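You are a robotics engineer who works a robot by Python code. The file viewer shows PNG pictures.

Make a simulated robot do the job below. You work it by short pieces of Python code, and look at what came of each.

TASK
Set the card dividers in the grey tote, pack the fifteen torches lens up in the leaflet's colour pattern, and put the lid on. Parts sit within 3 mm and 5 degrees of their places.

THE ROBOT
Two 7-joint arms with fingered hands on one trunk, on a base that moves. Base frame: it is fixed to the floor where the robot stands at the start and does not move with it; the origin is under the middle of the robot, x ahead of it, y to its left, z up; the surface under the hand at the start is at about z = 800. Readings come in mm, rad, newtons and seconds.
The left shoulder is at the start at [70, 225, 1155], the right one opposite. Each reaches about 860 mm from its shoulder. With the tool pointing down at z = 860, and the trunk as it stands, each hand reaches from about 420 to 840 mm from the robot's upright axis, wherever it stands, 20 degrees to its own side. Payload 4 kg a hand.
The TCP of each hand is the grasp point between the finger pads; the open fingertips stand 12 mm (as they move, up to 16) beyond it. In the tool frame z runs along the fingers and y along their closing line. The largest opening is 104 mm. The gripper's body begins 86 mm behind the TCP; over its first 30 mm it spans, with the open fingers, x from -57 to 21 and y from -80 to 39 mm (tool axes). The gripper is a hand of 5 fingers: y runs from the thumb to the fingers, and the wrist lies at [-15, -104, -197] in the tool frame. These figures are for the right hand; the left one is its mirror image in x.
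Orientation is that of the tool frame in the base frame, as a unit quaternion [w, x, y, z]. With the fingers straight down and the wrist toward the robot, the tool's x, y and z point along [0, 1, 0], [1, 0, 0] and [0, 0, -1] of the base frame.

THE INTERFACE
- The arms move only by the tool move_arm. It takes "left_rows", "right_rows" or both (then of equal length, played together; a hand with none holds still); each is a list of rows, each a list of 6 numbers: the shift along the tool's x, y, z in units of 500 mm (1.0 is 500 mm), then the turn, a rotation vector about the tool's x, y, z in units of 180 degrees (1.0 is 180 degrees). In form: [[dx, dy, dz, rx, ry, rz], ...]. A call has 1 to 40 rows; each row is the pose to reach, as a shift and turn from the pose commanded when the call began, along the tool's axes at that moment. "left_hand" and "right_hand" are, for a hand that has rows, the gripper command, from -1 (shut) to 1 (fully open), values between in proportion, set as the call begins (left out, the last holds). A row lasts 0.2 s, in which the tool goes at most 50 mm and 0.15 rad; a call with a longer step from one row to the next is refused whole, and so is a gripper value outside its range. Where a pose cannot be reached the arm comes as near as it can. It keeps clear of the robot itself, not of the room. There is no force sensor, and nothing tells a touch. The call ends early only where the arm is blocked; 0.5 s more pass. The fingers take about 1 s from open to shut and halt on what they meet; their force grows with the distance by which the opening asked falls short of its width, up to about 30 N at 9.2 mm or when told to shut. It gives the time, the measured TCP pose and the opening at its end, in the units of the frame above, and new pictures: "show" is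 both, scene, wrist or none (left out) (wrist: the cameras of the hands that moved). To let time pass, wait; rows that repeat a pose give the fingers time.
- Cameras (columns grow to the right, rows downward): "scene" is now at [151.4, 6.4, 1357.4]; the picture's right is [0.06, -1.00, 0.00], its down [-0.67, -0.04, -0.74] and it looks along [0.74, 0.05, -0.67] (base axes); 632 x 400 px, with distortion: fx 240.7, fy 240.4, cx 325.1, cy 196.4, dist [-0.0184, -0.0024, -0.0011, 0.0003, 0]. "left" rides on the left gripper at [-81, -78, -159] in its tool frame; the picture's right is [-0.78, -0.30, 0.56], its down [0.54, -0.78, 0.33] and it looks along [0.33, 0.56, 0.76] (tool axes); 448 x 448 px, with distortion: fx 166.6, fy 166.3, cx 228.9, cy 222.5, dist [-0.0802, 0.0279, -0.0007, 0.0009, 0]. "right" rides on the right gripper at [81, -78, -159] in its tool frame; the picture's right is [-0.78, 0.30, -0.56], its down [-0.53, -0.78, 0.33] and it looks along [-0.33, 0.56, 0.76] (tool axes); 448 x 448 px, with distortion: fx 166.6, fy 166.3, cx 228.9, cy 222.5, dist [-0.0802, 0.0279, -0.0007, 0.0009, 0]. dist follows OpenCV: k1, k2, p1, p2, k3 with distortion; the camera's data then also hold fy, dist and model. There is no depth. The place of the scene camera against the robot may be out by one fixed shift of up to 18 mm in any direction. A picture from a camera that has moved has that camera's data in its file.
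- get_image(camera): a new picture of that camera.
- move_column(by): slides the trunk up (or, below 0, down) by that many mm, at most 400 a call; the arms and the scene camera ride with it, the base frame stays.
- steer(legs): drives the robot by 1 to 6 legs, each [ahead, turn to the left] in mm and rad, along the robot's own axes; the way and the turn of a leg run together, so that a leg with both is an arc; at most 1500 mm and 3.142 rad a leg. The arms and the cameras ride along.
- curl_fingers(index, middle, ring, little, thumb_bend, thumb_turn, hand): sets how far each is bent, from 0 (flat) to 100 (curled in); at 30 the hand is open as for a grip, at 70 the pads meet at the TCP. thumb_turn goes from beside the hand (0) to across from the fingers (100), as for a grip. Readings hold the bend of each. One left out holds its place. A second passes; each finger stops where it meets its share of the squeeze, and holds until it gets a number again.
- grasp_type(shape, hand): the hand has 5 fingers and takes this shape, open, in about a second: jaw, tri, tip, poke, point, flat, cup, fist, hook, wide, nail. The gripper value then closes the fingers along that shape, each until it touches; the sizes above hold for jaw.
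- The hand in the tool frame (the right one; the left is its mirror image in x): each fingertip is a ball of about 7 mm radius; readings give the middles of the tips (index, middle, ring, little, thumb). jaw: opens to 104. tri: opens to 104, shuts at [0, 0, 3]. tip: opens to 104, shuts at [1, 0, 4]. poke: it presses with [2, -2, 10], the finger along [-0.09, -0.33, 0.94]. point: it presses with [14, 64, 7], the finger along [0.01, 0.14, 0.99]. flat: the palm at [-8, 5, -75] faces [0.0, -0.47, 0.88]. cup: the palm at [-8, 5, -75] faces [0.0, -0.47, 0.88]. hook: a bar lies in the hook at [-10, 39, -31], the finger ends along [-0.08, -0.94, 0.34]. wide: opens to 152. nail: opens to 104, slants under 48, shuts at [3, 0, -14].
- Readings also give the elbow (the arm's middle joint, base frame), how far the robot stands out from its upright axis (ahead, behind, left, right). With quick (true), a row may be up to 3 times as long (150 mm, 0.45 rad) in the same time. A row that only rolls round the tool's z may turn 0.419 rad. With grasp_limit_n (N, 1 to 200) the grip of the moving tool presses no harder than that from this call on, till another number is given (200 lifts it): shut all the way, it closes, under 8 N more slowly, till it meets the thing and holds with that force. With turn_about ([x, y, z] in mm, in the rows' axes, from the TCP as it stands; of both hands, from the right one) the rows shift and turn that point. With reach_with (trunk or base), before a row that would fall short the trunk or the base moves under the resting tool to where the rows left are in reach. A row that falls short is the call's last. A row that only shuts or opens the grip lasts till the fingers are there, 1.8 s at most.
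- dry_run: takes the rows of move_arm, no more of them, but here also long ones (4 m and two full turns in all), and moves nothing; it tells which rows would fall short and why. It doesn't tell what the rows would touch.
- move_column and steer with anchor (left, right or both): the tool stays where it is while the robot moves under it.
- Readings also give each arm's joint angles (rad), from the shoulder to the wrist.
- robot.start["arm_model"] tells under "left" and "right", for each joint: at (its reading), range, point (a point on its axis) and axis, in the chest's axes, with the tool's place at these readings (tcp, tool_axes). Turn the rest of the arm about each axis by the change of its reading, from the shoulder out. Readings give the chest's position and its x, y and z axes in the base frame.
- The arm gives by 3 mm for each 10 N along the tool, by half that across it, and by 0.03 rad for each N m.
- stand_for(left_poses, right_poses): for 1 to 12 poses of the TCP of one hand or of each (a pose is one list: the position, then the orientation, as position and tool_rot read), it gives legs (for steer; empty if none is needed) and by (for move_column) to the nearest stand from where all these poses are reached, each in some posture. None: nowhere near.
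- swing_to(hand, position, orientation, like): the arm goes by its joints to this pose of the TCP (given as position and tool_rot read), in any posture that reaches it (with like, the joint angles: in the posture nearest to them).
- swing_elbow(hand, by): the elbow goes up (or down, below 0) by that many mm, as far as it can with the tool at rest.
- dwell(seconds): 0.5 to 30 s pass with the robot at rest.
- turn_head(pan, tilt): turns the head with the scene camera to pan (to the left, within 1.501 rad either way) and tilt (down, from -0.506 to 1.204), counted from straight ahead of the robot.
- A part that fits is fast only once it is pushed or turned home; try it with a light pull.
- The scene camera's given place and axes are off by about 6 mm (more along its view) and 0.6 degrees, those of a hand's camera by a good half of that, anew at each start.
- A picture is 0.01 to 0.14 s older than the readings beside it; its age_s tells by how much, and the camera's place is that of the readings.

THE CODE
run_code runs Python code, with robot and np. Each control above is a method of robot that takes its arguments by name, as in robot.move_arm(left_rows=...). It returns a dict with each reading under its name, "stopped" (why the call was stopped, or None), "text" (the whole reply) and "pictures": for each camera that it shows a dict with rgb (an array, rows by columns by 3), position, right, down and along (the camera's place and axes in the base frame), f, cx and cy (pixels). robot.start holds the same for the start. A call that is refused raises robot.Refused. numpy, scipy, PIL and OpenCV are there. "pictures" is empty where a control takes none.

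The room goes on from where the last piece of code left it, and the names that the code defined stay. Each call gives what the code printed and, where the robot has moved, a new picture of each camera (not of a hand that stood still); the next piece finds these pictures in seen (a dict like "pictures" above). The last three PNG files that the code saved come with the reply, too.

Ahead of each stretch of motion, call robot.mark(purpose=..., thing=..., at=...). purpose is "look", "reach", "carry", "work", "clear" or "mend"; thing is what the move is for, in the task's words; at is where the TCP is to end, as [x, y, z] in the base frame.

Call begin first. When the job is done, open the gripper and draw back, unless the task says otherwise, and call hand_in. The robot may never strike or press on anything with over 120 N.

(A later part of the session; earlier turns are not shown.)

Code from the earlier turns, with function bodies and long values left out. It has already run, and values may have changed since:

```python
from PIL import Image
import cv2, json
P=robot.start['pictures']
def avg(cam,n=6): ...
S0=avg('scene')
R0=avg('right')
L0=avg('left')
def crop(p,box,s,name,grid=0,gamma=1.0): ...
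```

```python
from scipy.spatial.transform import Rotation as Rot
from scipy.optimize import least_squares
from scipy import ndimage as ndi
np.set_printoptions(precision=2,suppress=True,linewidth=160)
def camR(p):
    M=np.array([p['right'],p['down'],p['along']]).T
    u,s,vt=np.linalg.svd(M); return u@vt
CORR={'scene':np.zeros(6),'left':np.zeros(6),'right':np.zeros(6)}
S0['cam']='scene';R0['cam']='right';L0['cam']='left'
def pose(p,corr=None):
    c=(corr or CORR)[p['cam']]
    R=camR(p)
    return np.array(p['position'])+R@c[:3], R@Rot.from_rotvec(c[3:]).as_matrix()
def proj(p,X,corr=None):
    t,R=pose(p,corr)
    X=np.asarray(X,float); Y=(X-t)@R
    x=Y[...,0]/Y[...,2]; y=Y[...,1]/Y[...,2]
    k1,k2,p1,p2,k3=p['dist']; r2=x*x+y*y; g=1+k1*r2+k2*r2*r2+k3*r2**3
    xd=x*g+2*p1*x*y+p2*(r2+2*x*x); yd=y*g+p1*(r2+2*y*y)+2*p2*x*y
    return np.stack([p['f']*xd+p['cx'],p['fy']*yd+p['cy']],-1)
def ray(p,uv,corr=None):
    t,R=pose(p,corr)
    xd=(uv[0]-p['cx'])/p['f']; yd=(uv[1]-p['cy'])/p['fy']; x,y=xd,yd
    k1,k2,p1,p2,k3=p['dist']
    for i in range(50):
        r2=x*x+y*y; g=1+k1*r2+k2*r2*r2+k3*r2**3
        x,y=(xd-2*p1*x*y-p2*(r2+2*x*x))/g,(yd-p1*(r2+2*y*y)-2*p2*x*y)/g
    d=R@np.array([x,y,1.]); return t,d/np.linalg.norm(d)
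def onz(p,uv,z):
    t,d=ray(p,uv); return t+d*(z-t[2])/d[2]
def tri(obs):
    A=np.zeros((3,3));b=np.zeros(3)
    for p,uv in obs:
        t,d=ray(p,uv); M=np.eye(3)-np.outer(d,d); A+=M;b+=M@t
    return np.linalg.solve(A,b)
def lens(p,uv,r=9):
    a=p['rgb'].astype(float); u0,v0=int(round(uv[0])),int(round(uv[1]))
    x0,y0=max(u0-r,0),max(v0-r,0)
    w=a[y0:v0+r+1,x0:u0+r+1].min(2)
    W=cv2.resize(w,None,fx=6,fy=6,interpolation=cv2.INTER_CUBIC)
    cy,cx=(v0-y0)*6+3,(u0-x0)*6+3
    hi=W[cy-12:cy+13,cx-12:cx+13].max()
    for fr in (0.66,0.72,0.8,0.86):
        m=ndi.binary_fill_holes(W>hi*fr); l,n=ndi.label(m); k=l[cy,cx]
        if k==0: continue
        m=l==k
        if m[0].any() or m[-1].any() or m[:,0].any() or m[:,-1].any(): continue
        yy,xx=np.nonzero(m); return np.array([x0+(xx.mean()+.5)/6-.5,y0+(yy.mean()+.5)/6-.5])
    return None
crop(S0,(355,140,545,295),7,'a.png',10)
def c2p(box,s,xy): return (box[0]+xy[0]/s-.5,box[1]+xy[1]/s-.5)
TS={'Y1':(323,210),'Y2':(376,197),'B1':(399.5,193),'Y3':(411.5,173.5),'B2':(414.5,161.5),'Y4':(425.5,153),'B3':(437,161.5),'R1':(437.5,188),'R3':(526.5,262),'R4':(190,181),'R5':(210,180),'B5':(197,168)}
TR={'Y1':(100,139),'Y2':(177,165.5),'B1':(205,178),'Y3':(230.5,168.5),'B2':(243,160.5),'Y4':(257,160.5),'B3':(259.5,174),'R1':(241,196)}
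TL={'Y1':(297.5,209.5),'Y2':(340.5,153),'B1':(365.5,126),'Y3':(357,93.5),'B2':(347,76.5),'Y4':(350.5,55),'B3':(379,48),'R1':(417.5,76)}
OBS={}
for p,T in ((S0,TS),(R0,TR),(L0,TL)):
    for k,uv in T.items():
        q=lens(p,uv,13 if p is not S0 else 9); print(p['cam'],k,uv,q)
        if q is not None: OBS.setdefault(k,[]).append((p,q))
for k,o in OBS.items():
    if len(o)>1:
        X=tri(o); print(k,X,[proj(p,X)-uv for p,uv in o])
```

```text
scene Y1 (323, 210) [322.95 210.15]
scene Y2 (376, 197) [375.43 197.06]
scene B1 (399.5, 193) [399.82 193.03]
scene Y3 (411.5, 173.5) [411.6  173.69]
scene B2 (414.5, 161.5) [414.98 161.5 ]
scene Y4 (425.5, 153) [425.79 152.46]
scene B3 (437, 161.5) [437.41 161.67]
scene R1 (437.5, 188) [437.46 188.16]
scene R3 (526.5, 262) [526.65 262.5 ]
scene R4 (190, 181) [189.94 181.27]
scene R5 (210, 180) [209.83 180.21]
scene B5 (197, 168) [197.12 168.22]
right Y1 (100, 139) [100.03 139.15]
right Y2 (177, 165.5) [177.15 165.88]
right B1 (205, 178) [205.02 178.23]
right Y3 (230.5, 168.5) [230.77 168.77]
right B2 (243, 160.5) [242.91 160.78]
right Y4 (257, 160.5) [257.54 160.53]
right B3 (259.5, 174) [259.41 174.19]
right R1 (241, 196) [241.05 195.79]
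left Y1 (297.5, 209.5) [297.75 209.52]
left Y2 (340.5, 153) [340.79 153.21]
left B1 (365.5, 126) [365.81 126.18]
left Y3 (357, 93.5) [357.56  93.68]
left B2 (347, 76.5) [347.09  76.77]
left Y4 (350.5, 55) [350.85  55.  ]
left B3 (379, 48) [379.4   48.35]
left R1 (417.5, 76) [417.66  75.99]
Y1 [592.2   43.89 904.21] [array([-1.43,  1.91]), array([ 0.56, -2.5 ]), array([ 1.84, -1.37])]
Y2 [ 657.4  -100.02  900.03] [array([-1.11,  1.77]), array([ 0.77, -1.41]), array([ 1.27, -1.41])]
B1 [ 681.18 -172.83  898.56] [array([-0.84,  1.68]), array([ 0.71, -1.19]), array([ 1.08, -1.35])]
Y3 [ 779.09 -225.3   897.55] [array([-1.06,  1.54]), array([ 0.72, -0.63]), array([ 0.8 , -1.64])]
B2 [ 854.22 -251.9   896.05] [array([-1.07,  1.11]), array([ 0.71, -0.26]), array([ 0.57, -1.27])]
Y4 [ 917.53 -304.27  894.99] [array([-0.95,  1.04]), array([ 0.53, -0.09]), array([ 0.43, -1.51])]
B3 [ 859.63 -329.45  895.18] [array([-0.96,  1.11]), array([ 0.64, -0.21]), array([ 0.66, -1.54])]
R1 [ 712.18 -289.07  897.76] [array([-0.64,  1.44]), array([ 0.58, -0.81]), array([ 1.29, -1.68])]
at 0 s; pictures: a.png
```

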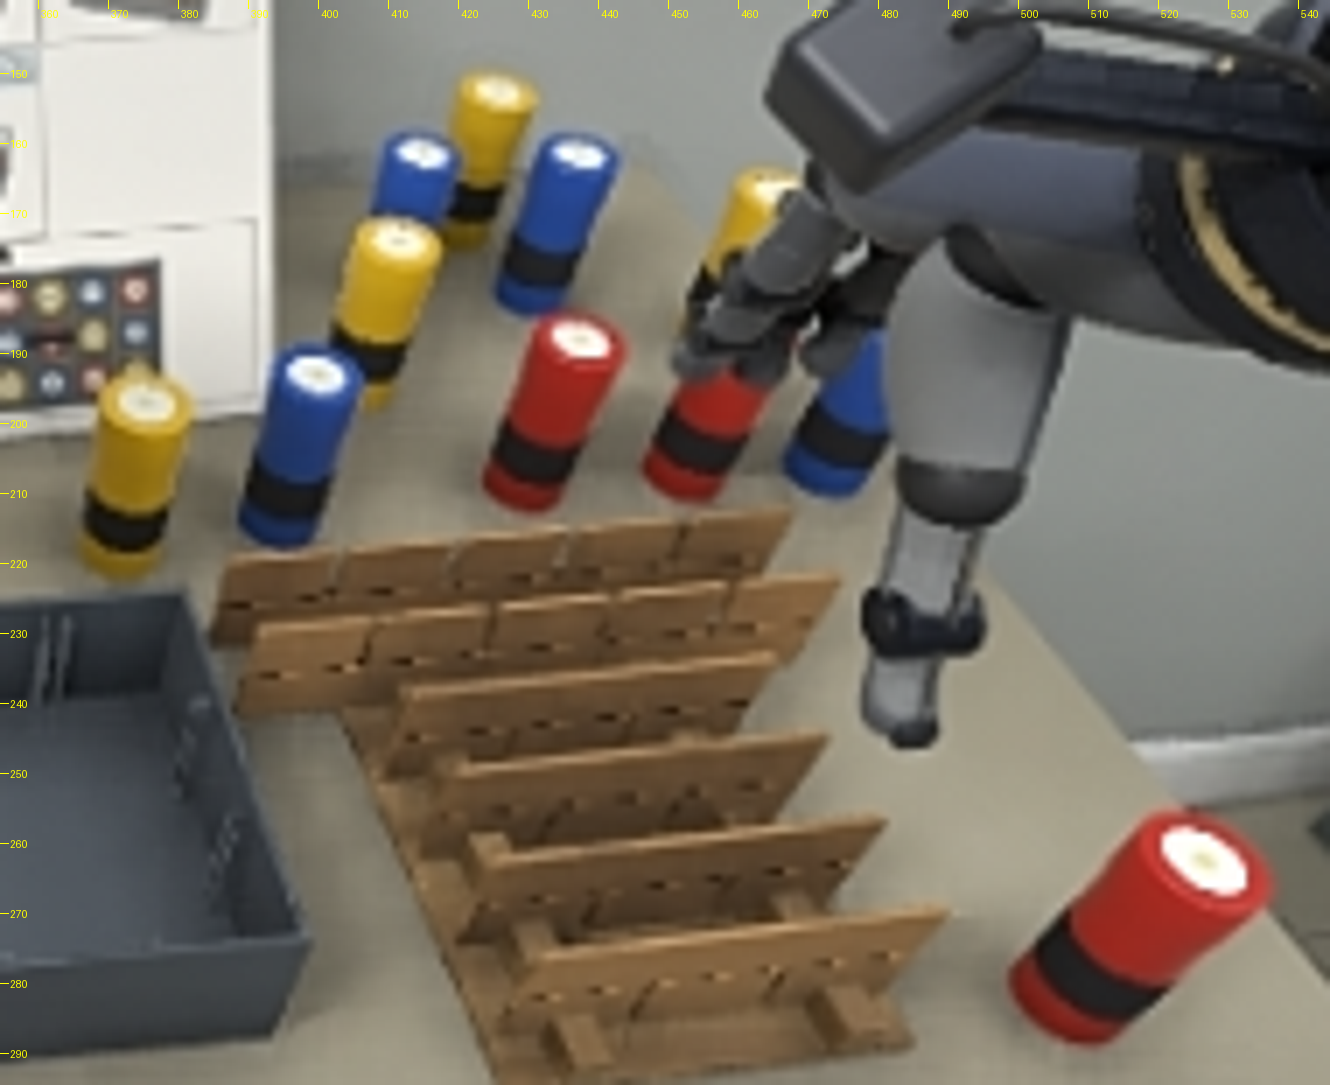

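```python
def q2R(q): return Rot.from_quat([q[1],q[2],q[3],q[0]]).as_matrix()
def R2q(R):
    x,y,z,w=Rot.from_matrix(R).as_quat(); return [w,x,y,z]
st=robot.start
def tips(st,h):
    return np.array(st[h+'_position'])+np.array(st[h+'_fingertips'])@q2R(st[h+'_tool_rot']).T
from PIL import ImageDraw
def tile(items,s=10,r=12,name='a.png',cols=5,gamma=0.8):
    n=len(items); W=(2*r+1)*s
    out=Image.new('RGB',(W*min(n,cols),W*((n-1)//cols+1)))
    for i,(p,uv,lab) in enumerate(items):
        u0,v0=int(round(uv[0]))-r,int(round(uv[1]))-r
        a=(255*(p['rgb']/255.)**gamma).astype(np.uint8)
        im=Image.fromarray(a).crop((u0,v0,u0+2*r+1,v0+2*r+1)).resize((W,W),Image.BICUBIC)
        d=ImageDraw.Draw(im); x=(uv[0]-u0+.5)*s;y=(uv[1]-v0+.5)*s
        d.ellipse([x-2,y-2,x+2,y+2],fill=(255,0,255)); d.text((3,3),'%s %.1f %.1f'%(lab,uv[0],uv[1]),fill=(0,255,0))
        out.paste(im,((i%cols)*W,(i//cols)*W))
    out.save(name)
it=[(S0,(393.3,106),'LTR'),(S0,(394.2,198.7),'LBR'),(S0,(268.5,209.5),'LBL'),(R0,(259.5,87),'LTR'),(R0,(43,94),'LBL'),
(L0,(286,28.5),'LTR'),(L0,(346.5,136),'LBR'),(L0,(241.5,233.7),'LBL'),(L0,(166,168),'LTL')]
for h in ('left','right'):
    T=tips(st,h); print(h,T)
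    it.append((S0,proj(S0,T[4]),h+'th')); it.append((S0,proj(S0,T[0]),h+'ix'))
it.append((R0,proj(R0,tips(st,'right')[4]),'rth'));it.append((R0,proj(R0,tips(st,'right')[0]),'rix'));it.append((R0,proj(R0,tips(st,'right')[2]),'rring'))
it.append((L0,proj(L0,tips(st,'left')[4]),'lth'));it.append((L0,proj(L0,tips(st,'left')[0]),'lix'))
tile(it)
```

```text
left [[ 546.71  136.36 1096.93]
 [ 547.86  154.36 1096.6 ]
 [ 548.32  171.17 1100.28]
 [ 546.41  186.09 1119.36]
 [ 430.4   142.03 1099.08]]
right [[ 499.8  -214.6  1063.77]
 [ 500.81 -231.41 1061.6 ]
 [ 500.9  -248.7  1065.92]
 [ 498.97 -263.67 1084.64]
 [ 383.1  -220.5  1063.02]]
at 0 s; pictures: a.png
```

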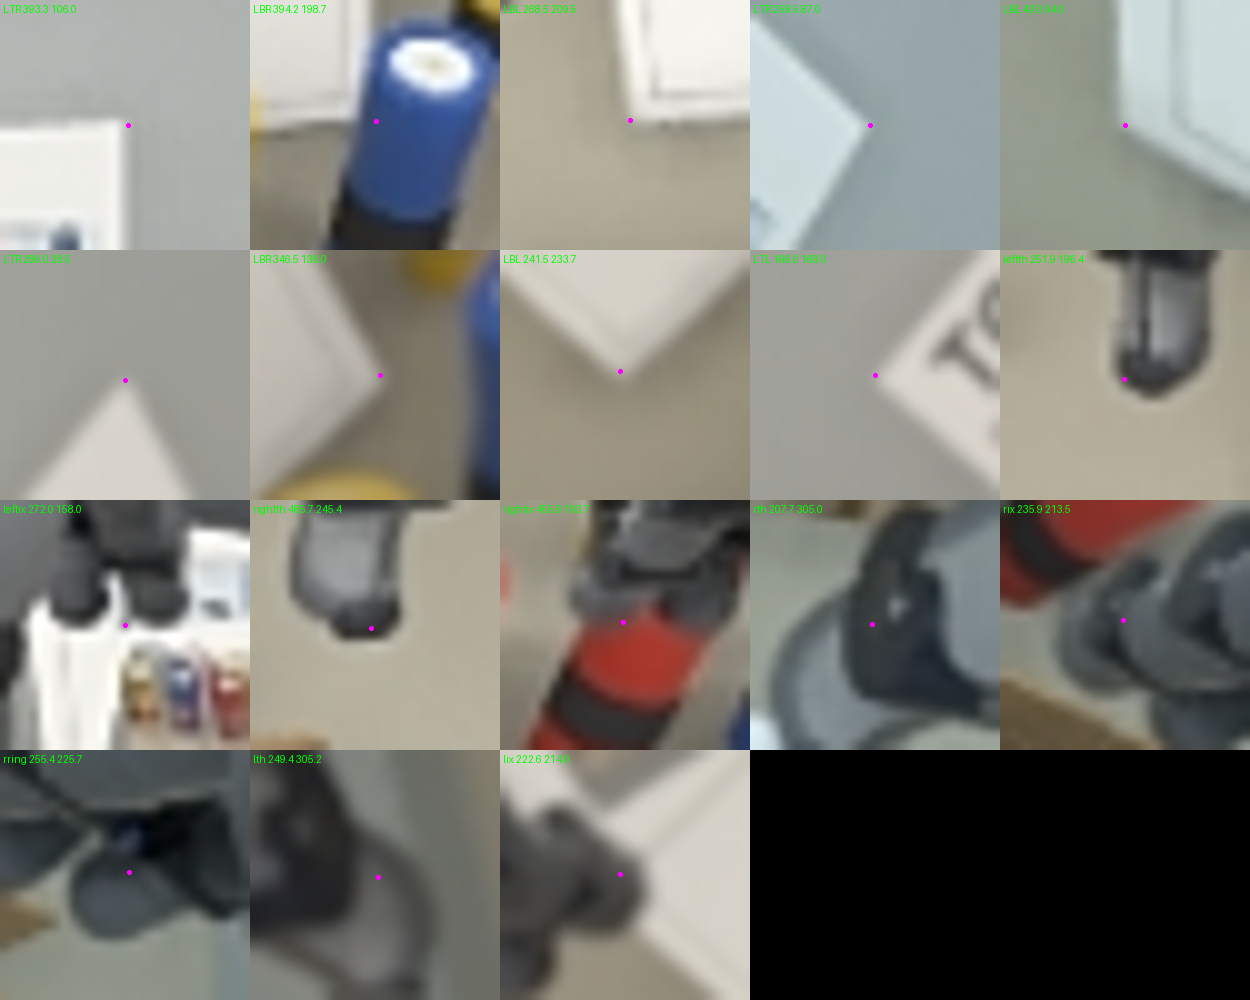

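```python
OBS['tBL']=[(S0,(288.7,230.1)),(R0,(26,130.4)),(L0,(280.2,251))]
OBS['tBR']=[(S0,(381.1,223.8)),(R0,(162.7,195)),(L0,(371.5,177.2))]
OBS['tFR']=[(S0,(398.8,273.7)),(R0,(135.6,257))]
OBS['tFL']=[(S0,(288.0,283.7)),(L0,(326.5,311.5))]
OBS['tFRb']=[(S0,(393.3,287.8)),(R0,(132.7,261.9))]
OBS['LTR']=[(S0,(393.1,105.3)),(R0,(259.7,86.9)),(L0,(286,28.0))]
OBS['LBL']=[(S0,(268.6,209.9)),(R0,(42.7,94.3)),(L0,(241.5,234.3))]
cb=(375,200); rb=(150,145)
DS=[((122,198),(935,124)),((168,292),(1001,222)),((376,381),(908,333)),((428,498),(986,448)),((490,625),(1069,566)),((563,766),(1157,697))]
DR=[((220,453),(889,773)),((176,566),(882,873)),((305,751),(745,930)),((266,877),(727,1043)),((222,1014),(712,1165)),((184,1162),None)]
for i in range(6):
    for j in range(2):
        o=[(S0,c2p(cb,10,DS[i][j]))]
        if DR[i][j]: o.append((R0,c2p(rb,9,DR[i][j])))
        OBS['d%d%s'%(i,'LR'[j])]=o
OBS['lidBR']=[(S0,c2p((130,155),8,(1006,538))),(L0,c2p((150,20),4,(366,954)))]
OBS['lidFR']=[(S0,c2p((130,155),8,(604,1259))),(L0,c2p((150,20),4,(476,1403)))]
OBS['lidFL']=[(S0,c2p((130,155),8,(80,1131))),(L0,c2p((150,20),4,(246,1417)))]
OBS['lidFRb']=[(S0,c2p((130,155),8,(655,1328))),(L0,c2p((150,20),4,(507,1376)))]
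FIX=[(S0,tips(st,'left')[4],(254.7,194.6),1.),(S0,tips(st,'right')[4],(485.1,242.6),1.),(S0,tips(st,'left')[0],(275.2,155),1.),(S0,tips(st,'left')[1],(267.3,155.3),1.)]
def bundle():
    ks=[k for k,o in OBS.items() if len(o)>1]
    x0=np.concatenate([CORR['scene'],CORR['left'],CORR['right']]+[tri(OBS[k]) for k in ks])
    def un(x): return {'scene':x[:6],'left':x[6:12],'right':x[12:18]},dict(zip(ks,x[18:].reshape(-1,3)))
    def res(x):
        c,X=un(x); r=[c['scene'][:3]/10,c['scene'][3:]/.008,c['left'][:3]/2.5,c['left'][3:]/.005,c['right'][:3]/2.5,c['right'][3:]/.005]
        for k in ks:
            s=0.15 if k[0] in 'YBR' and len(k)==2 else 0.5
            for p,uv in OBS[k]: r.append((proj(p,X[k],c)-uv)/s)
        zs=np.array([X[k][2] for k in ks if k[0] in 'YBR' and len(k)==2]); r.append((zs-zs.mean())/.2)
        zs=np.array([X[k][2] for k in ('tBL','tBR','tFL','tFR')]); r.append((zs-zs.mean())/.2)
        for p,Xf,uv,s in FIX: r.append((proj(p,Xf,c)-uv)/s)
        return np.concatenate(r)
    sol=least_squares(res,x0,loss='soft_l1',f_scale=2,x_scale='jac'); c,X=un(sol.x)
    cov=np.linalg.inv(sol.jac.T@sol.jac); sd=np.sqrt(np.diag(cov))
    CORR.update(c); print('cost',sol.cost,len(sol.fun)-len(x0))
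    for k in c: print(k,c[k][:3],np.degrees(c[k][3:]))
    for i,k in enumerate(ks): print(k,X[k],sd[18+3*i:21+3*i],[np.round(proj(p,X[k])-uv,1).tolist() for p,uv in OBS[k]])
    for p,Xf,uv,s in FIX: print(proj(p,Xf)-uv)
    return X
X=bundle()
```

```text
cost 21.785991632958556 74
scene [ 1.49  2.17 -8.03] [-0.34 -0.67 -0.19]
left [ 3.19 -0.77 -0.49] [ 0.02 -0.11  0.03]
right [-1.28 -6.19  0.33] [-0.28 -0.14  0.14]
Y1 [592.09  46.14 902.2 ] [3.42 1.2  3.55] [[-0.0, -0.0], [-0.0, -0.0], [0.0, -0.1]]
Y2 [653.67 -97.25 902.21] [4.01 1.52 3.55] [[-0.1, 0.0], [0.0, -0.0], [0.0, -0.0]]
B1 [ 675.79 -168.8   902.21] [4.26 2.06 3.55] [[0.0, 0.0], [0.0, -0.1], [0.0, 0.0]]
Y3 [ 770.56 -219.5   902.22] [5.28 2.65 3.55] [[-0.1, 0.2], [0.0, 0.0], [-0.0, -0.1]]
B2 [ 842.25 -244.68  902.23] [6.11 3.01 3.56] [[0.0, -0.1], [0.0, 0.1], [0.0, 0.1]]
Y4 [ 902.03 -294.7   902.22] [6.86 3.6  3.56] [[0.1, -0.0], [-0.2, 0.0], [-0.0, -0.0]]
B3 [ 846.22 -319.72  902.21] [6.23 3.73 3.56] [[-0.1, -0.1], [0.1, 0.0], [0.0, 0.0]]
R1 [ 705.34 -282.74  902.24] [4.65 3.12 3.55] [[-0.0, -0.0], [0.1, 0.0], [0.0, 0.1]]
tBL [537.73 130.52 876.69] [3.15 1.86 3.91] [[0.2, 0.2], [-0.0, 0.2], [-0.5, -0.1]]
tBR [ 578.18 -109.74  876.69] [3.5  1.66 3.91] [[-0.1, -0.4], [0.2, 0.4], [-0.1, 0.2]]
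tFR [ 432.45 -134.77  876.68] [2.31 1.71 3.91] [[-0.1, -0.2], [0.0, 0.2]]
tFL [392.37 105.2  876.67] [2.05 1.62 3.91] [[0.2, -0.4], [0.0, 0.3]]
tFRb [ 433.06 -135.2   809.95] [2.64 1.84 5.72] [[-0.1, -0.1], [0.0, 0.1]]
LTR [ 891.53 -147.53 1070.8 ] [7.19 2.41 2.58] [[-0.1, 0.0], [-0.2, 0.2], [-0.1, -0.2]]
LBL [665.67 226.47 816.02] [4.93 3.29 5.43] [[0.0, -0.1], [0.0, 0.0], [-0.0, 0.1]]
d0L [ 601.78 -128.79  868.32] [5.44 1.95 6.56] [[0.0, 0.1], [-0.0, -0.1]]
d0R [ 630.14 -350.84  883.94] [10.58  8.28 11.57] [[-0.2, -0.0], [0.2, 0.2]]
d1L [ 561.42 -135.33  876.02] [4.64 1.92 6.18] [[0.2, 0.3], [-0.0, -0.3]]
d1R [ 603.12 -363.38  874.5 ] [ 8.55  7.53 10.24] [[0.1, 0.0], [-0.1, -0.1]]
d2L [ 538.82 -186.36  871.52] [4.74 2.54 6.87] [[0.5, 0.4], [-0.2, -0.6]]
d2R [ 555.23 -318.95  882.67] [6.01 5.32 8.09] [[0.1, 0.0], [-0.0, -0.0]]
d3L [ 504.57 -192.98  870.19] [4.05 2.53 6.49] [[0.6, 0.3], [-0.3, -0.7]]
d3R [ 524.91 -329.19  876.21] [4.99 5.04 7.4 ] [[-0.2, -0.0], [0.2, 0.2]]
d4L [ 468.65 -199.11  871.85] [3.25 2.46 5.78] [[0.5, 0.2], [-0.2, -0.5]]
d4R [ 492.24 -337.3   874.62] [4.08 4.7  6.65] [[-0.2, 0.0], [0.2, 0.1]]
d5L [ 435.13 -207.99  869.05] [2.69 2.45 5.32] [[0.2, 0.1], [-0.1, -0.2]]
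lidBR [579.58 237.98 855.13] [4.9  3.67 6.85] [[-0.5, -0.1], [0.5, -0.2]]
lidFR [327.86 270.52 854.49] [1.93 3.04 4.69] [[-0.3, -0.1], [0.3, -0.1]]
lidFL [347.62 427.62 856.29] [2.28 4.68 4.87] [[-0.0, -0.0], [0.0, -0.0]]
lidFRb [327.   270.76 809.54] [2.02 3.12 5.26] [[0.2, 0.1], [-0.2, 0.1]]
[ 0.86 -1.12]
[-0.2  -0.26]
[-0.01  1.05]
[-0.74  0.26]
at 0 s; pictures: none, as the robot has not moved
```

```python
AM=robot.start['arm_model']
def fk(h,q):
    m=AM[h]; R=np.eye(3); t=np.zeros(3); pts=[]; axs=[]
    for i in range(7):
        a=np.array(m['axis'][i]); a=a/np.linalg.norm(a); p=np.array(m['point'][i])
        pts.append(R@p+t); axs.append(R@a)
        Ri=Rot.from_rotvec(a*(q[i]-m['at'][i])).as_matrix()
        t=R@(p-Ri@p)+t; R=R@Ri
    return R@np.array(m['tcp'])+t, R@np.array(m['tool_axes']).T, np.array(pts), np.array(axs)
R00=np.array([[0,1,0],[1,0,0],[0,0,-1.]])
def Rz(d): return Rot.from_euler('z',d,degrees=True).as_matrix()
def Ryaw(d,pitch=0,roll=0): return Rz(d)@Rot.from_euler('y',-pitch,degrees=True).as_matrix()@Rot.from_euler('x',roll,degrees=True).as_matrix()@R00
def ik(h,pos,R,chest=(0,0,1155),q0=None):
    m=AM[h]; rg=np.array(m['range']); q0=np.array(m['at'] if q0 is None else q0)
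    def res(q):
        p,Rr,_,_=fk(h,q)
        return np.concatenate([p+chest-pos,300*Rot.from_matrix(Rr@R.T).as_rotvec(),0.3*(q-q0)])
    s=least_squares(res,np.clip(q0,rg[:,0]+.04,rg[:,1]-.04),bounds=(rg[:,0]+.03,rg[:,1]-.03))
    return np.linalg.norm(s.fun[:6]),s.x
ZT=902.2
TP={k:X[k] for k in TR}
for k in ('R3','R4','R5','B5'): TP[k]=onz(S0,OBS[k][0][1],ZT)
TP['Y5']=onz(S0,(464.7,166.5),ZT)
print(onz(S0,(429.3,208),810),onz(S0,(452,206.8),810),onz(S0,(472.5,206),810))
for k in TP: print(k,TP[k])
print('table',[onz(S0,uv,810) for uv in ((108,353),(559,301),(445,162),(194,174))])
print('leaflet', onz(L0,(346.5,136),816), onz(L0,(166,168),1070.8))
for bx in (0,60,120):
  for cz in (1155,):
    print('base',bx,cz)
    for nm,h,pos,yaws in [('Y4','right',(902,-295,893),(0,20,55)),('B3','right',(846,-320,893),(0,20,55)),('Y5','right',(790,-410,893),(-20,0,20,55)),('B5','left',TP['B5']-[0,0,9],(20,0,-35)),
       ('cFR','right',(454,-103,895),(10,55,100)),('cFL','right',(423,84,895),(10,55,100)),('cFLl','left',(423,84,895),(10,-35,-80)),('cFLhi','right',(423,84,1020),(10,55,100)),('R3','right',TP['R3']-[0,0,9],(-30,0,55)),('lid','left',(465,335,875),(-97,-7,83)),('lid2','left',(485,0,930),(-170,10))]:
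        print(' ',nm,[(y,round(ik(h,np.array(pos),Ryaw(y),(bx,0,cz))[0],1)) for y in yaws])
```

```text
[ 715.05 -287.42  810.  ] [ 725.57 -362.63  810.  ] [ 733.8 -431.   810. ]
Y1 [592.09  46.14 902.2 ]
Y2 [653.67 -97.25 902.21]
B1 [ 675.79 -168.8   902.21]
Y3 [ 770.56 -219.5   902.22]
B2 [ 842.25 -244.68  902.23]
Y4 [ 902.03 -294.7   902.22]
B3 [ 846.22 -319.72  902.21]
R1 [ 705.34 -282.74  902.24]
R3 [ 461.58 -411.93  902.2 ]
R4 [687.01 464.73 902.2 ]
R5 [696.3  404.98 902.2 ]
B5 [755.08 474.63 902.2 ]
Y5 [ 823.53 -402.26  902.2 ]
table [array([246.09, 456.19, 810.  ]), array([ 422.82, -517.54,  810.  ]), array([ 986.61, -415.11,  810.  ]), array([840.29, 563.39, 810.  ])]
leaflet [ 750.35 -177.8   816.  ] [ 810.24  254.8  1070.8 ]
base 0 1155
  Y4 [(0, np.float64(81.0)), (20, np.float64(93.4)), (55, np.float64(133.3))]
  B3 [(0, np.float64(36.3)), (20, np.float64(50.4)), (55, np.float64(92.9))]
  Y5 [(-20, np.float64(0.3)), (0, np.float64(8.0)), (20, np.float64(26.2)), (55, np.float64(72.5))]
  B5 [(20, np.float64(0.0)), (0, np.float64(0.3)), (-35, np.float64(40.7))]
  cFR [(10, np.float64(0.0)), (55, np.float64(0.0)), (100, np.float64(0.0))]
  cFL [(10, np.float64(0.0)), (55, np.float64(0.0)), (100, np.float64(0.0))]
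  cFLl [(10, np.float64(0.0)), (-35, np.float64(0.0)), (-80, np.float64(0.0))]
  cFLhi [(10, np.float64(0.0)), (55, np.float64(0.0)), (100, np.float64(0.0))]
  R3 [(-30, np.float64(0.0)), (0, np.float64(0.0)), (55, np.float64(0.0))]
  lid [(-97, np.float64(0.0)), (-7, np.float64(0.0)), (83, np.float64(0.0))]
  lid2 [(-170, np.float64(0.0)), (10, np.float64(0.0))]
base 60 1155
  Y4 [(0, np.float64(29.9)), (20, np.float64(43.2)), (55, np.float64(85.0))]
  B3 [(0, np.float64(0.0)), (20, np.float64(1.6)), (55, np.float64(45.8))]
  Y5 [(-20, np.float64(0.0)), (0, np.float64(0.0)), (20, np.float64(0.0)), (55, np.float64(28.2))]
  B5 [(20, np.float64(0.0)), (0, np.float64(0.0)), (-35, np.float64(0.0))]
  cFR [(10, np.float64(0.0)), (55, np.float64(0.0)), (100, np.float64(0.0))]
  cFL [(10, np.float64(0.0)), (55, np.float64(0.0)), (100, np.float64(0.0))]
  cFLl [(10, np.float64(0.4)), (-35, np.float64(8.6)), (-80, np.float64(0.0))]
  cFLhi [(10, np.float64(0.0)), (55, np.float64(0.0)), (100, np.float64(0.0))]
  R3 [(-30, np.float64(0.0)), (0, np.float64(0.0)), (55, np.float64(0.0))]
  lid [(-97, np.float64(0.0)), (-7, np.float64(0.0)), (83, np.float64(0.0))]
  lid2 [(-170, np.float64(0.0)), (10, np.float64(0.0))]
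base 120 1155
  Y4 [(0, np.float64(0.0)), (20, np.float64(0.0)), (55, np.float64(37.6))]
  B3 [(0, np.float64(0.0)), (20, np.float64(0.0)), (55, np.float64(0.0))]
  Y5 [(-20, np.float64(0.0)), (0, np.float64(0.0)), (20, np.float64(0.0)), (55, np.float64(0.0))]
  B5 [(20, np.float64(0.0)), (0, np.float64(0.0)), (-35, np.float64(0.0))]
  cFR [(10, np.float64(42.6)), (55, np.float64(15.3)), (100, np.float64(0.0))]
  cFL [(10, np.float64(0.0)), (55, np.float64(0.0)), (100, np.float64(0.0))]
  cFLl [(10, np.float64(36.1)), (-35, np.float64(55.4)), (-80, np.float64(3.7))]
  cFLhi [(10, np.float64(0.0)), (55, np.float64(0.0)), (100, np.float64(0.0))]
  R3 [(-30, np.float64(7.3)), (0, np.float64(0.0)), (55, np.float64(0.0))]
  lid [(-97, np.float64(0.0)), (-7, np.float64(7.8)), (83, np.float64(0.0))]
  lid2 [(-170, np.float64(0.0)), (10, np.float64(0.0))]
at 0 s; pictures: none, as the robot has not moved
```

```python
from scipy.spatial.transform import Slerp
CMD={h:[np.array(st[h+'_position'],float),Ryaw(0)] for h in ('left','right')}
CMD['right'][0]=np.array([441.5,-220.3,1065.8]); CMD['left'][0]=np.array([488.3,142.8,1100.2])
LAST=dict(st); LOG=[]
def yaw_of(R): return np.degrees(np.arctan2(R[1,1],R[0,1]))
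def dense(h,wps,start=None):
    # wps: (pos,R,blend radius,speed mm/row on the segment leading to it)
    s=start or CMD[h]
    P=[np.array(s[0],float)]+[np.array(w[0],float) for w in wps]; Rs=[s[1]]+[w[1] for w in wps]
    B=[0]+[w[2] for w in wps]; V=[0]+[w[3] for w in wps]; n=len(wps)
    L=[0]+[max(np.linalg.norm(P[i]-P[i-1]),1e-6) for i in range(1,n+1)]
    sl=Slerp(np.arange(n+1),Rot.from_matrix(np.array(Rs)))
    fa=[0]*(n+1);fb=[0]*(n+1)
    for i in range(1,n):
        fa[i]=min(B[i]/L[i],0.5 if (i>1 and B[i-1]>0) else 0.9); fb[i]=min(B[i]/L[i+1],0.5 if (i<n-1 and B[i+1]>0) else 0.9)
    pts=[];us=[];vs=[]
    for i in range(1,n+1):
        for t in np.linspace(fb[i-1],1-fa[i],60):
            pts.append(P[i-1]+t*(P[i]-P[i-1]));us.append(i-1+t);vs.append(V[i])
        if i<n and fa[i]>0:
            a=P[i]-fa[i]*(P[i]-P[i-1]); b=P[i]+fb[i]*(P[i+1]-P[i])
            for t in np.linspace(0,1,40)[1:-1]:
                pts.append((1-t)**2*a+2*t*(1-t)*P[i]+t*t*b); us.append((1-t)**2*(i-fa[i])+2*t*(1-t)*i+t*t*(i+fb[i])); vs.append(V[i]*(1-t)+V[i+1]*t)
    return np.array(pts),sl(np.clip(us,0,n)),np.array(vs)
def plan(h,wps,n=None,start=None,acc=14.):
    pts,rs,vs=dense(h,wps,start)
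    dp=np.linalg.norm(np.diff(pts,axis=0),axis=1); dr=(rs[1:]*rs[:-1].inv()).magnitude()
    ds=np.maximum(dp,dr*45/0.135)+1e-9
    v=np.minimum(vs,45.).astype(float); v[0]=min(v[0],3);v[-1]=min(v[-1],2)
    for i in range(1,len(v)): v[i]=min(v[i],np.sqrt(v[i-1]**2+2*acc*ds[i-1]))
    for i in range(len(v)-2,-1,-1): v[i]=min(v[i],np.sqrt(v[i+1]**2+2*acc*ds[i]))
    T=np.concatenate([[0],np.cumsum(ds/((v[1:]+v[:-1])/2))])
    N=max(int(np.ceil(T[-1])),1) if n is None else n
    tt=np.linspace(0,T[-1],N+1)[1:]; tt[-1]=T[-1]
    ps=np.stack([np.interp(tt,T,pts[:,k]) for k in range(3)],1)
    T2=T+np.arange(len(T))*1e-12
    return ps,Slerp(T2,rs)(np.clip(tt,T2[0],T2[-1])).as_matrix()
def torows(h,ps,Rs):
    p0,R0_=CMD[h]
    return [list(map(float,np.concatenate([R0_.T@(p-p0)/500,Rot.from_matrix(R0_.T@R).as_rotvec()/np.pi]))) for p,R in zip(ps,Rs)]
def report(r,hs=('left','right')):
    LAST.update({k:v for k,v in r.items() if k not in('pictures','text')})
    for h in hs:
        R=q2R(r[h+'_tool_rot'])
        print(h,'t',r['t'],'pos',r[h+'_position'],'yaw %.2f'%yaw_of(R),'err',np.array(r[h+'_position'])-CMD[h][0],np.degrees(Rot.from_matrix(R@CMD[h][1].T).as_rotvec()),'open',r[h+'_opening'])
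    if r['stopped']: print('STOPPED',r['stopped'],r['text'])
def go(right=None,left=None,rh=None,lh=None,dry=False,hold=0,**kw):
    W={h:w for h,w in (('right',right),('left',left)) if w}
    pl={h:plan(h,w) for h,w in W.items()}; N=max(len(v[0]) for v in pl.values())
    pl={h:plan(h,w,N) for h,w in W.items()}
    args={}
    for h in pl:
        rows=torows(h,*pl[h]); args[h+'_rows']=rows+[rows[-1]]*hold
    if dry:
        r=robot.dry_run(**args); print(N,'rows',r['text']); return r
    if rh is not None: args['right_hand']=rh
    if lh is not None: args['left_hand']=lh
    r=robot.move_arm(**args,**kw)
    for h in pl: CMD[h]=[pl[h][0][-1].copy(),pl[h][1][-1].copy()]
    print(N,'rows'); report(r,list(pl)); LOG.append((r,{h:[c.copy() for c in CMD[h]] for h in CMD}))
    return r
def gv(o): return float(np.clip(-1+2*o/104.,-1,1))
def grip(h,o,n=1,**kw):
    r=robot.move_arm(**{h+'_rows':[[0.]*6]*n,h+'_hand':gv(o)},**kw); report(r,[h]); print(r[h+'_bend'],r[h+'_fingertips']); return r
def snap(cam,n=5):
    ims=[]
    for i in range(n if cam!='scene' else min(n,2)):
        p=robot.get_image(camera=cam)['pictures'][cam]; ims.append(p['rgb'].astype(float))
    q=dict(p); q['rgb']=np.clip(np.mean(ims,0)+.5,0,255).astype(np.uint8); q['cam']=cam; q['st']=dict(LAST)
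    return q
for i in range(6):
    a,b=[onz(S0,OBS['d%d%s'%(i,s)][0][1],875) for s in 'LR']; d=b-a
    print(i,a,b,(a+b)/2,np.linalg.norm(d),np.degrees(np.arctan2(d[1],d[0]))+90)
r=go(right=[((616,-241,960),Ryaw(10),40,45),((616,-241,915),Ryaw(10),0,25)],left=[((570,235,1000),Ryaw(-70),0,45)],dry=True)
```

```text
0 [ 595.77 -126.9   875.  ] [ 639.16 -358.05  875.  ] [ 617.46 -242.48  875.  ] 235.1929719237561 10.631748379274043
1 [ 563.13 -135.15  875.  ] [ 602.64 -362.67  875.  ] [ 582.88 -248.91  875.  ] 230.920174568315 9.851110450610406
2 [ 537.15 -183.89  875.  ] [ 561.84 -324.    875.  ] [ 549.49 -253.95  875.  ] 142.26449545382903 9.99112086837917
3 [ 501.96 -189.73  875.  ] [ 525.87 -330.59  875.  ] [ 513.92 -260.16  875.  ] 142.87850861754666 9.63470694459545
4 [ 467.06 -196.83  875.  ] [ 492.03 -337.55  875.  ] [ 479.55 -267.19  875.  ] 142.9183697910735 10.060133999322744
5 [ 431.78 -204.97  875.  ] [ 457.51 -343.75  875.  ] [ 444.64 -274.36  875.  ] 141.14733623244044 10.503229621382005
12 rows every row is in reach
left fingertips at the last pose, as now bent (base frame): [[584.0, 178.0, 997.0], [600.0, 183.0, 996.0], [616.0, 188.0, 1000.0], [630.0, 196.0, 1019.0], [549.0, 290.0, 998.0]]
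right fingertips at the last pose, as now bent (base frame): [[672.0, -225.0, 912.0], [676.0, -241.0, 911.0], [679.0, -258.0, 915.0], [679.0, -273.0, 934.0], [558.0, -251.0, 913.0]]
at 0 s; pictures: scene
```

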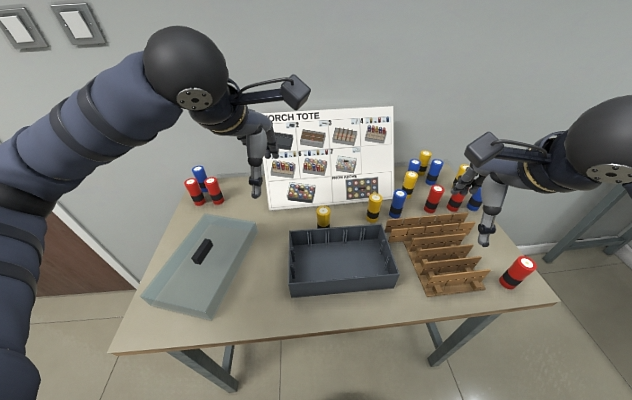

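```python
robot.mark(purpose='reach',thing='long card divider',at=[617,-242,864])
r=robot.grasp_type(shape='tri',hand='right'); report(r); print(r['right_bend'],r['right_fingertips'])
r=go(right=[((617,-241,965),Ryaw(10),45,45),((617,-241,910),Ryaw(10),0,25)],left=[((570,235,1000),Ryaw(-70),0,45)],rh=gv(18))
print(r['text'])
S1=snap('scene');R1=snap('right');L1=snap('left')
crop(R1,(0,60,340,400),4,'a.png',20,0.8)
crop(L1,(170,60,448,340),4,'b.png',20,0.8)
crop(S1,(270,120,560,320),5,'c.png',20,0.8)
```

```text
left t 0.9 pos [488.6, 142.8, 1100.2] yaw 0.16 err [0.3 0.  0. ] [-0.08  0.08  0.16] open 103.7
right t 0.9 pos [441.6, -220.8, 1065.7] yaw -0.16 err [ 0.1 -0.5 -0.1] [-0.08 -0.08 -0.16] open 102.4
[31.0, 30.0, 92.0, 92.0, 30.0, 97.0] [[7.7, 58.8, 2.8], [-8.6, 59.6, 3.4], [-25.7, -8.2, -50.2], [-36.2, -9.5, -54.4], [0.3, -58.6, 2.6]]
12 rows
right t 3.8 pos [616.5, -239.6, 910.6] yaw 9.82 err [-0.5  1.4  0.6] [ 0.    0.   -0.18] open 18.0
left t 3.8 pos [570.3, 236.6, 998.0] yaw -69.96 err [ 0.3  1.6 -2. ] [-0.45 -0.08  0.04] open 103.7
t: 3.8
left_position: [570.3, 236.6, 998.0]
left_tool_rot: [0.004, 0.985, 0.174, 0.0]
left_opening: 103.7
left_shape: jaw
left_bend: [30.0, 30.0, 30.0, 30.0, 30.0, 97.0]
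left_fingertips: [[-6.6, 58.0, 3.1], [11.4, 59.2, 3.4], [28.2, 59.7, -0.3], [43.1, 57.8, -19.4], [-0.6, -58.3, 1.1]]
left_joint angles: [1.241, 0.88, -0.946, 1.51, 1.735, -1.405, -0.661]
left_elbow: [283.7, 469.9, 1096.7]
right_position: [616.5, -239.6, 910.6]
right_tool_rot: [0.0, 0.644, 0.765, 0.0]
right_opening: 18.0
right_shape: tri
right_bend: [63.0, 63.0, 95.0, 96.0, 63.0, 100.0]
right_fingertips: [[9.0, 16.3, 4.3], [-7.9, 16.1, 4.1], [-25.0, -6.7, -55.1], [-35.9, -8.5, -60.5], [-0.5, -16.8, 2.7]]
right_joint angles: [1.18, 0.892, -1.185, 1.707, 0.967, -1.141, 0.646]
right_elbow: [279.3, -472.6, 1077.5]
left joints allow a turn about the tool's z of: [2.094, -3.665]
right joints allow a turn about the tool's z of: [2.793, -2.269]
trunk travel left (down, up): [-650.0, 290.0]
robot x, y, heading: [-2.8, 1.9, 0.002]
stands out: [674.0, 270.0, 547.0, 547.0]
chest position: [0.6, -0.5, 1157.3]
chest axes: [[1.0, 0.0, -0.0001], [0.0, 1.0, 0.0], [0.0001, 0.0, 1.0]]
head pan, tilt: [0.063, 0.733]
at 4 s; pictures: scene, right, left, a.png, b.png, c.png
```

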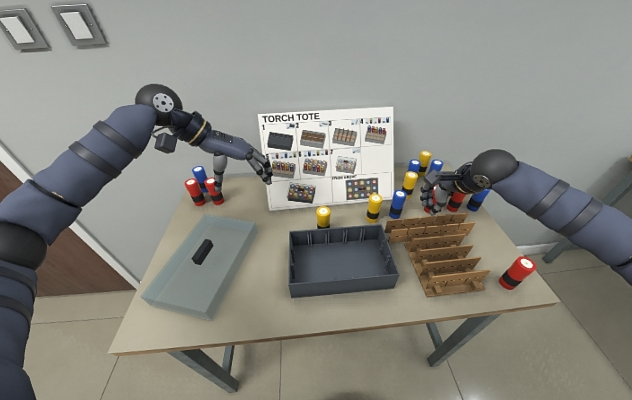

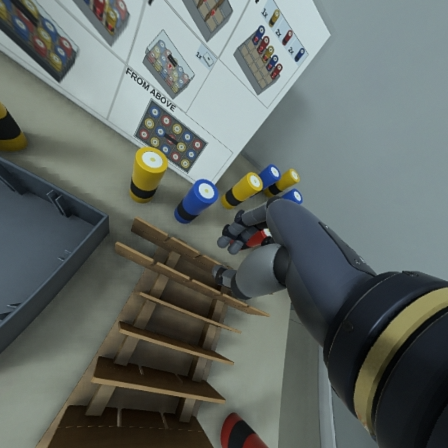

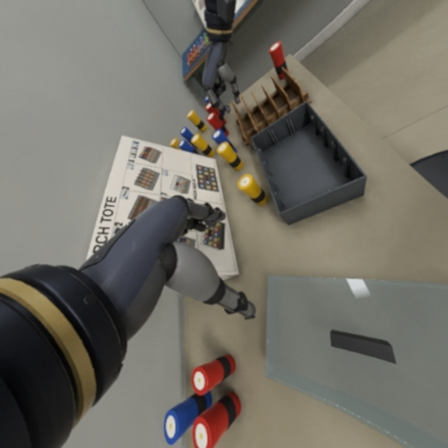

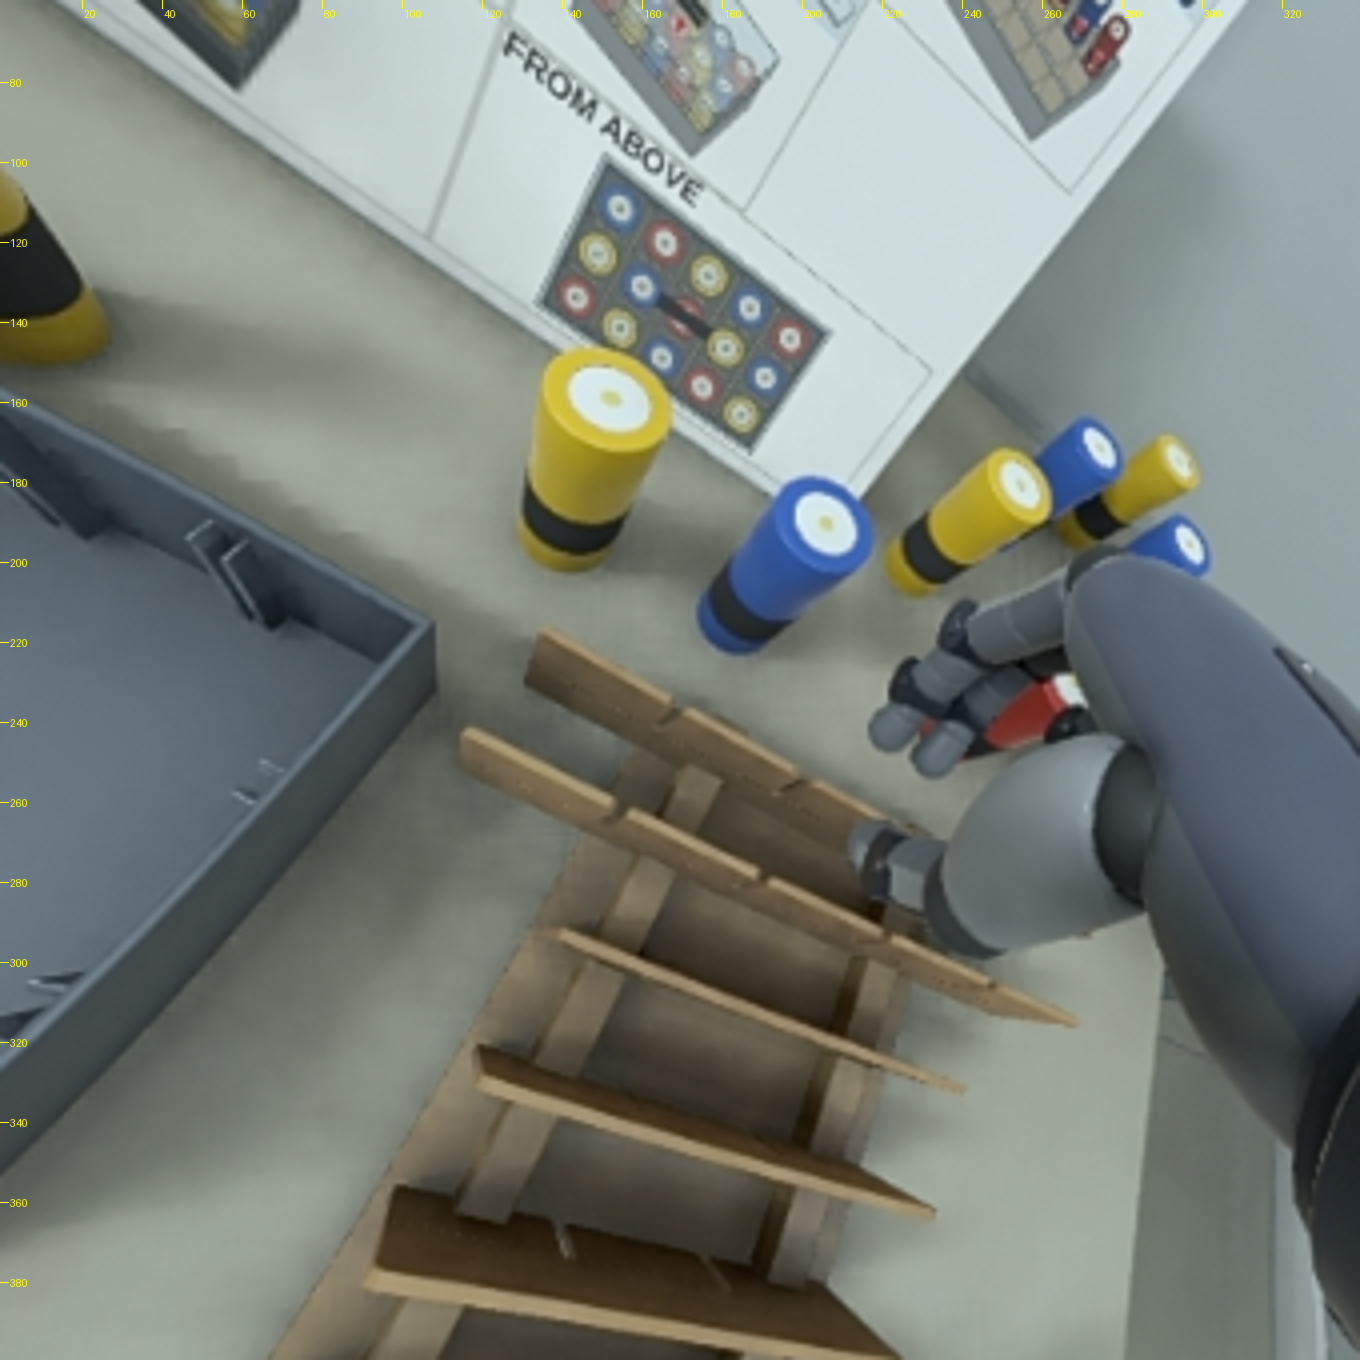

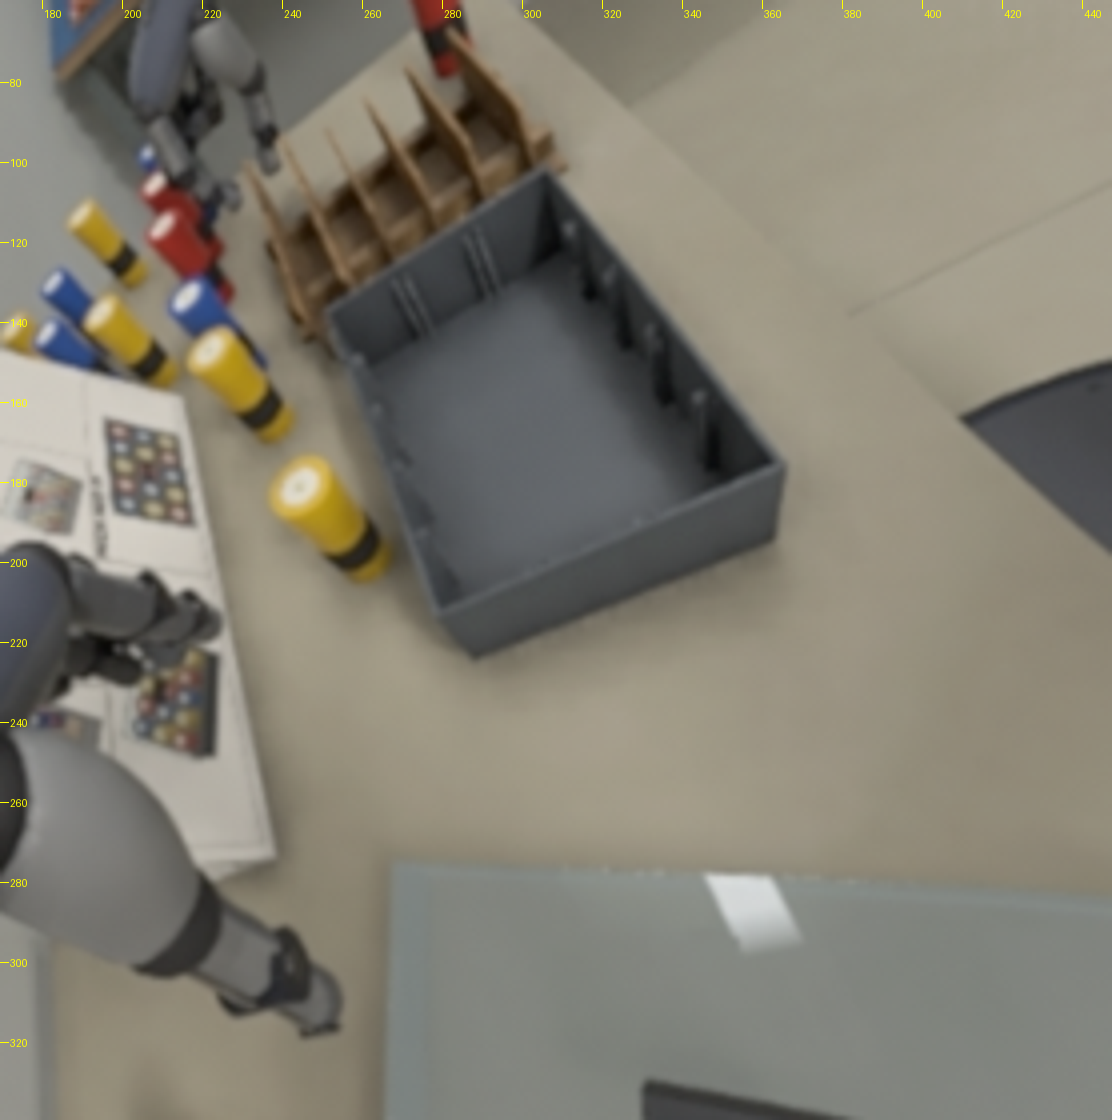

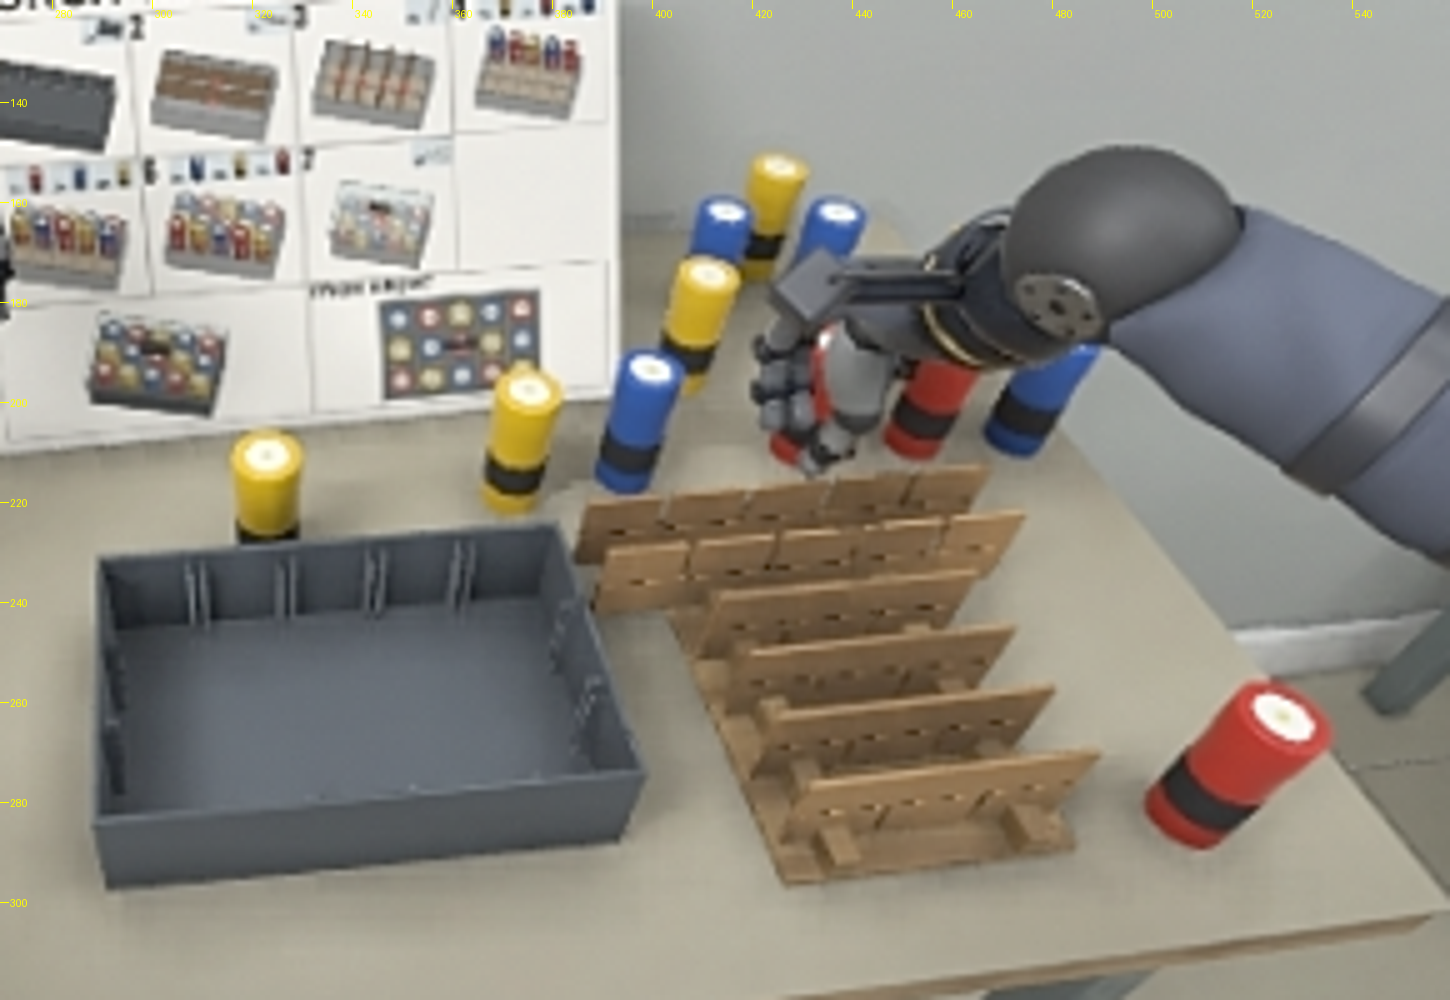

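```python
print(S1['position'],S1['along'],S0['position'])
crop(R1,(0,150,150,340),7,'a.png',10,0.65)
crop(R1,(105,205,285,345),8,'b.png',10,0.7)
crop(L1,(225,60,375,230),8,'c.png',10,0.65)
```

```text
[ 151.4    6.5 1359.1] [ 0.74  0.05 -0.67] [ 151.4    6.4 1357.4]
at 4 s; pictures: a.png, b.png, c.png
```

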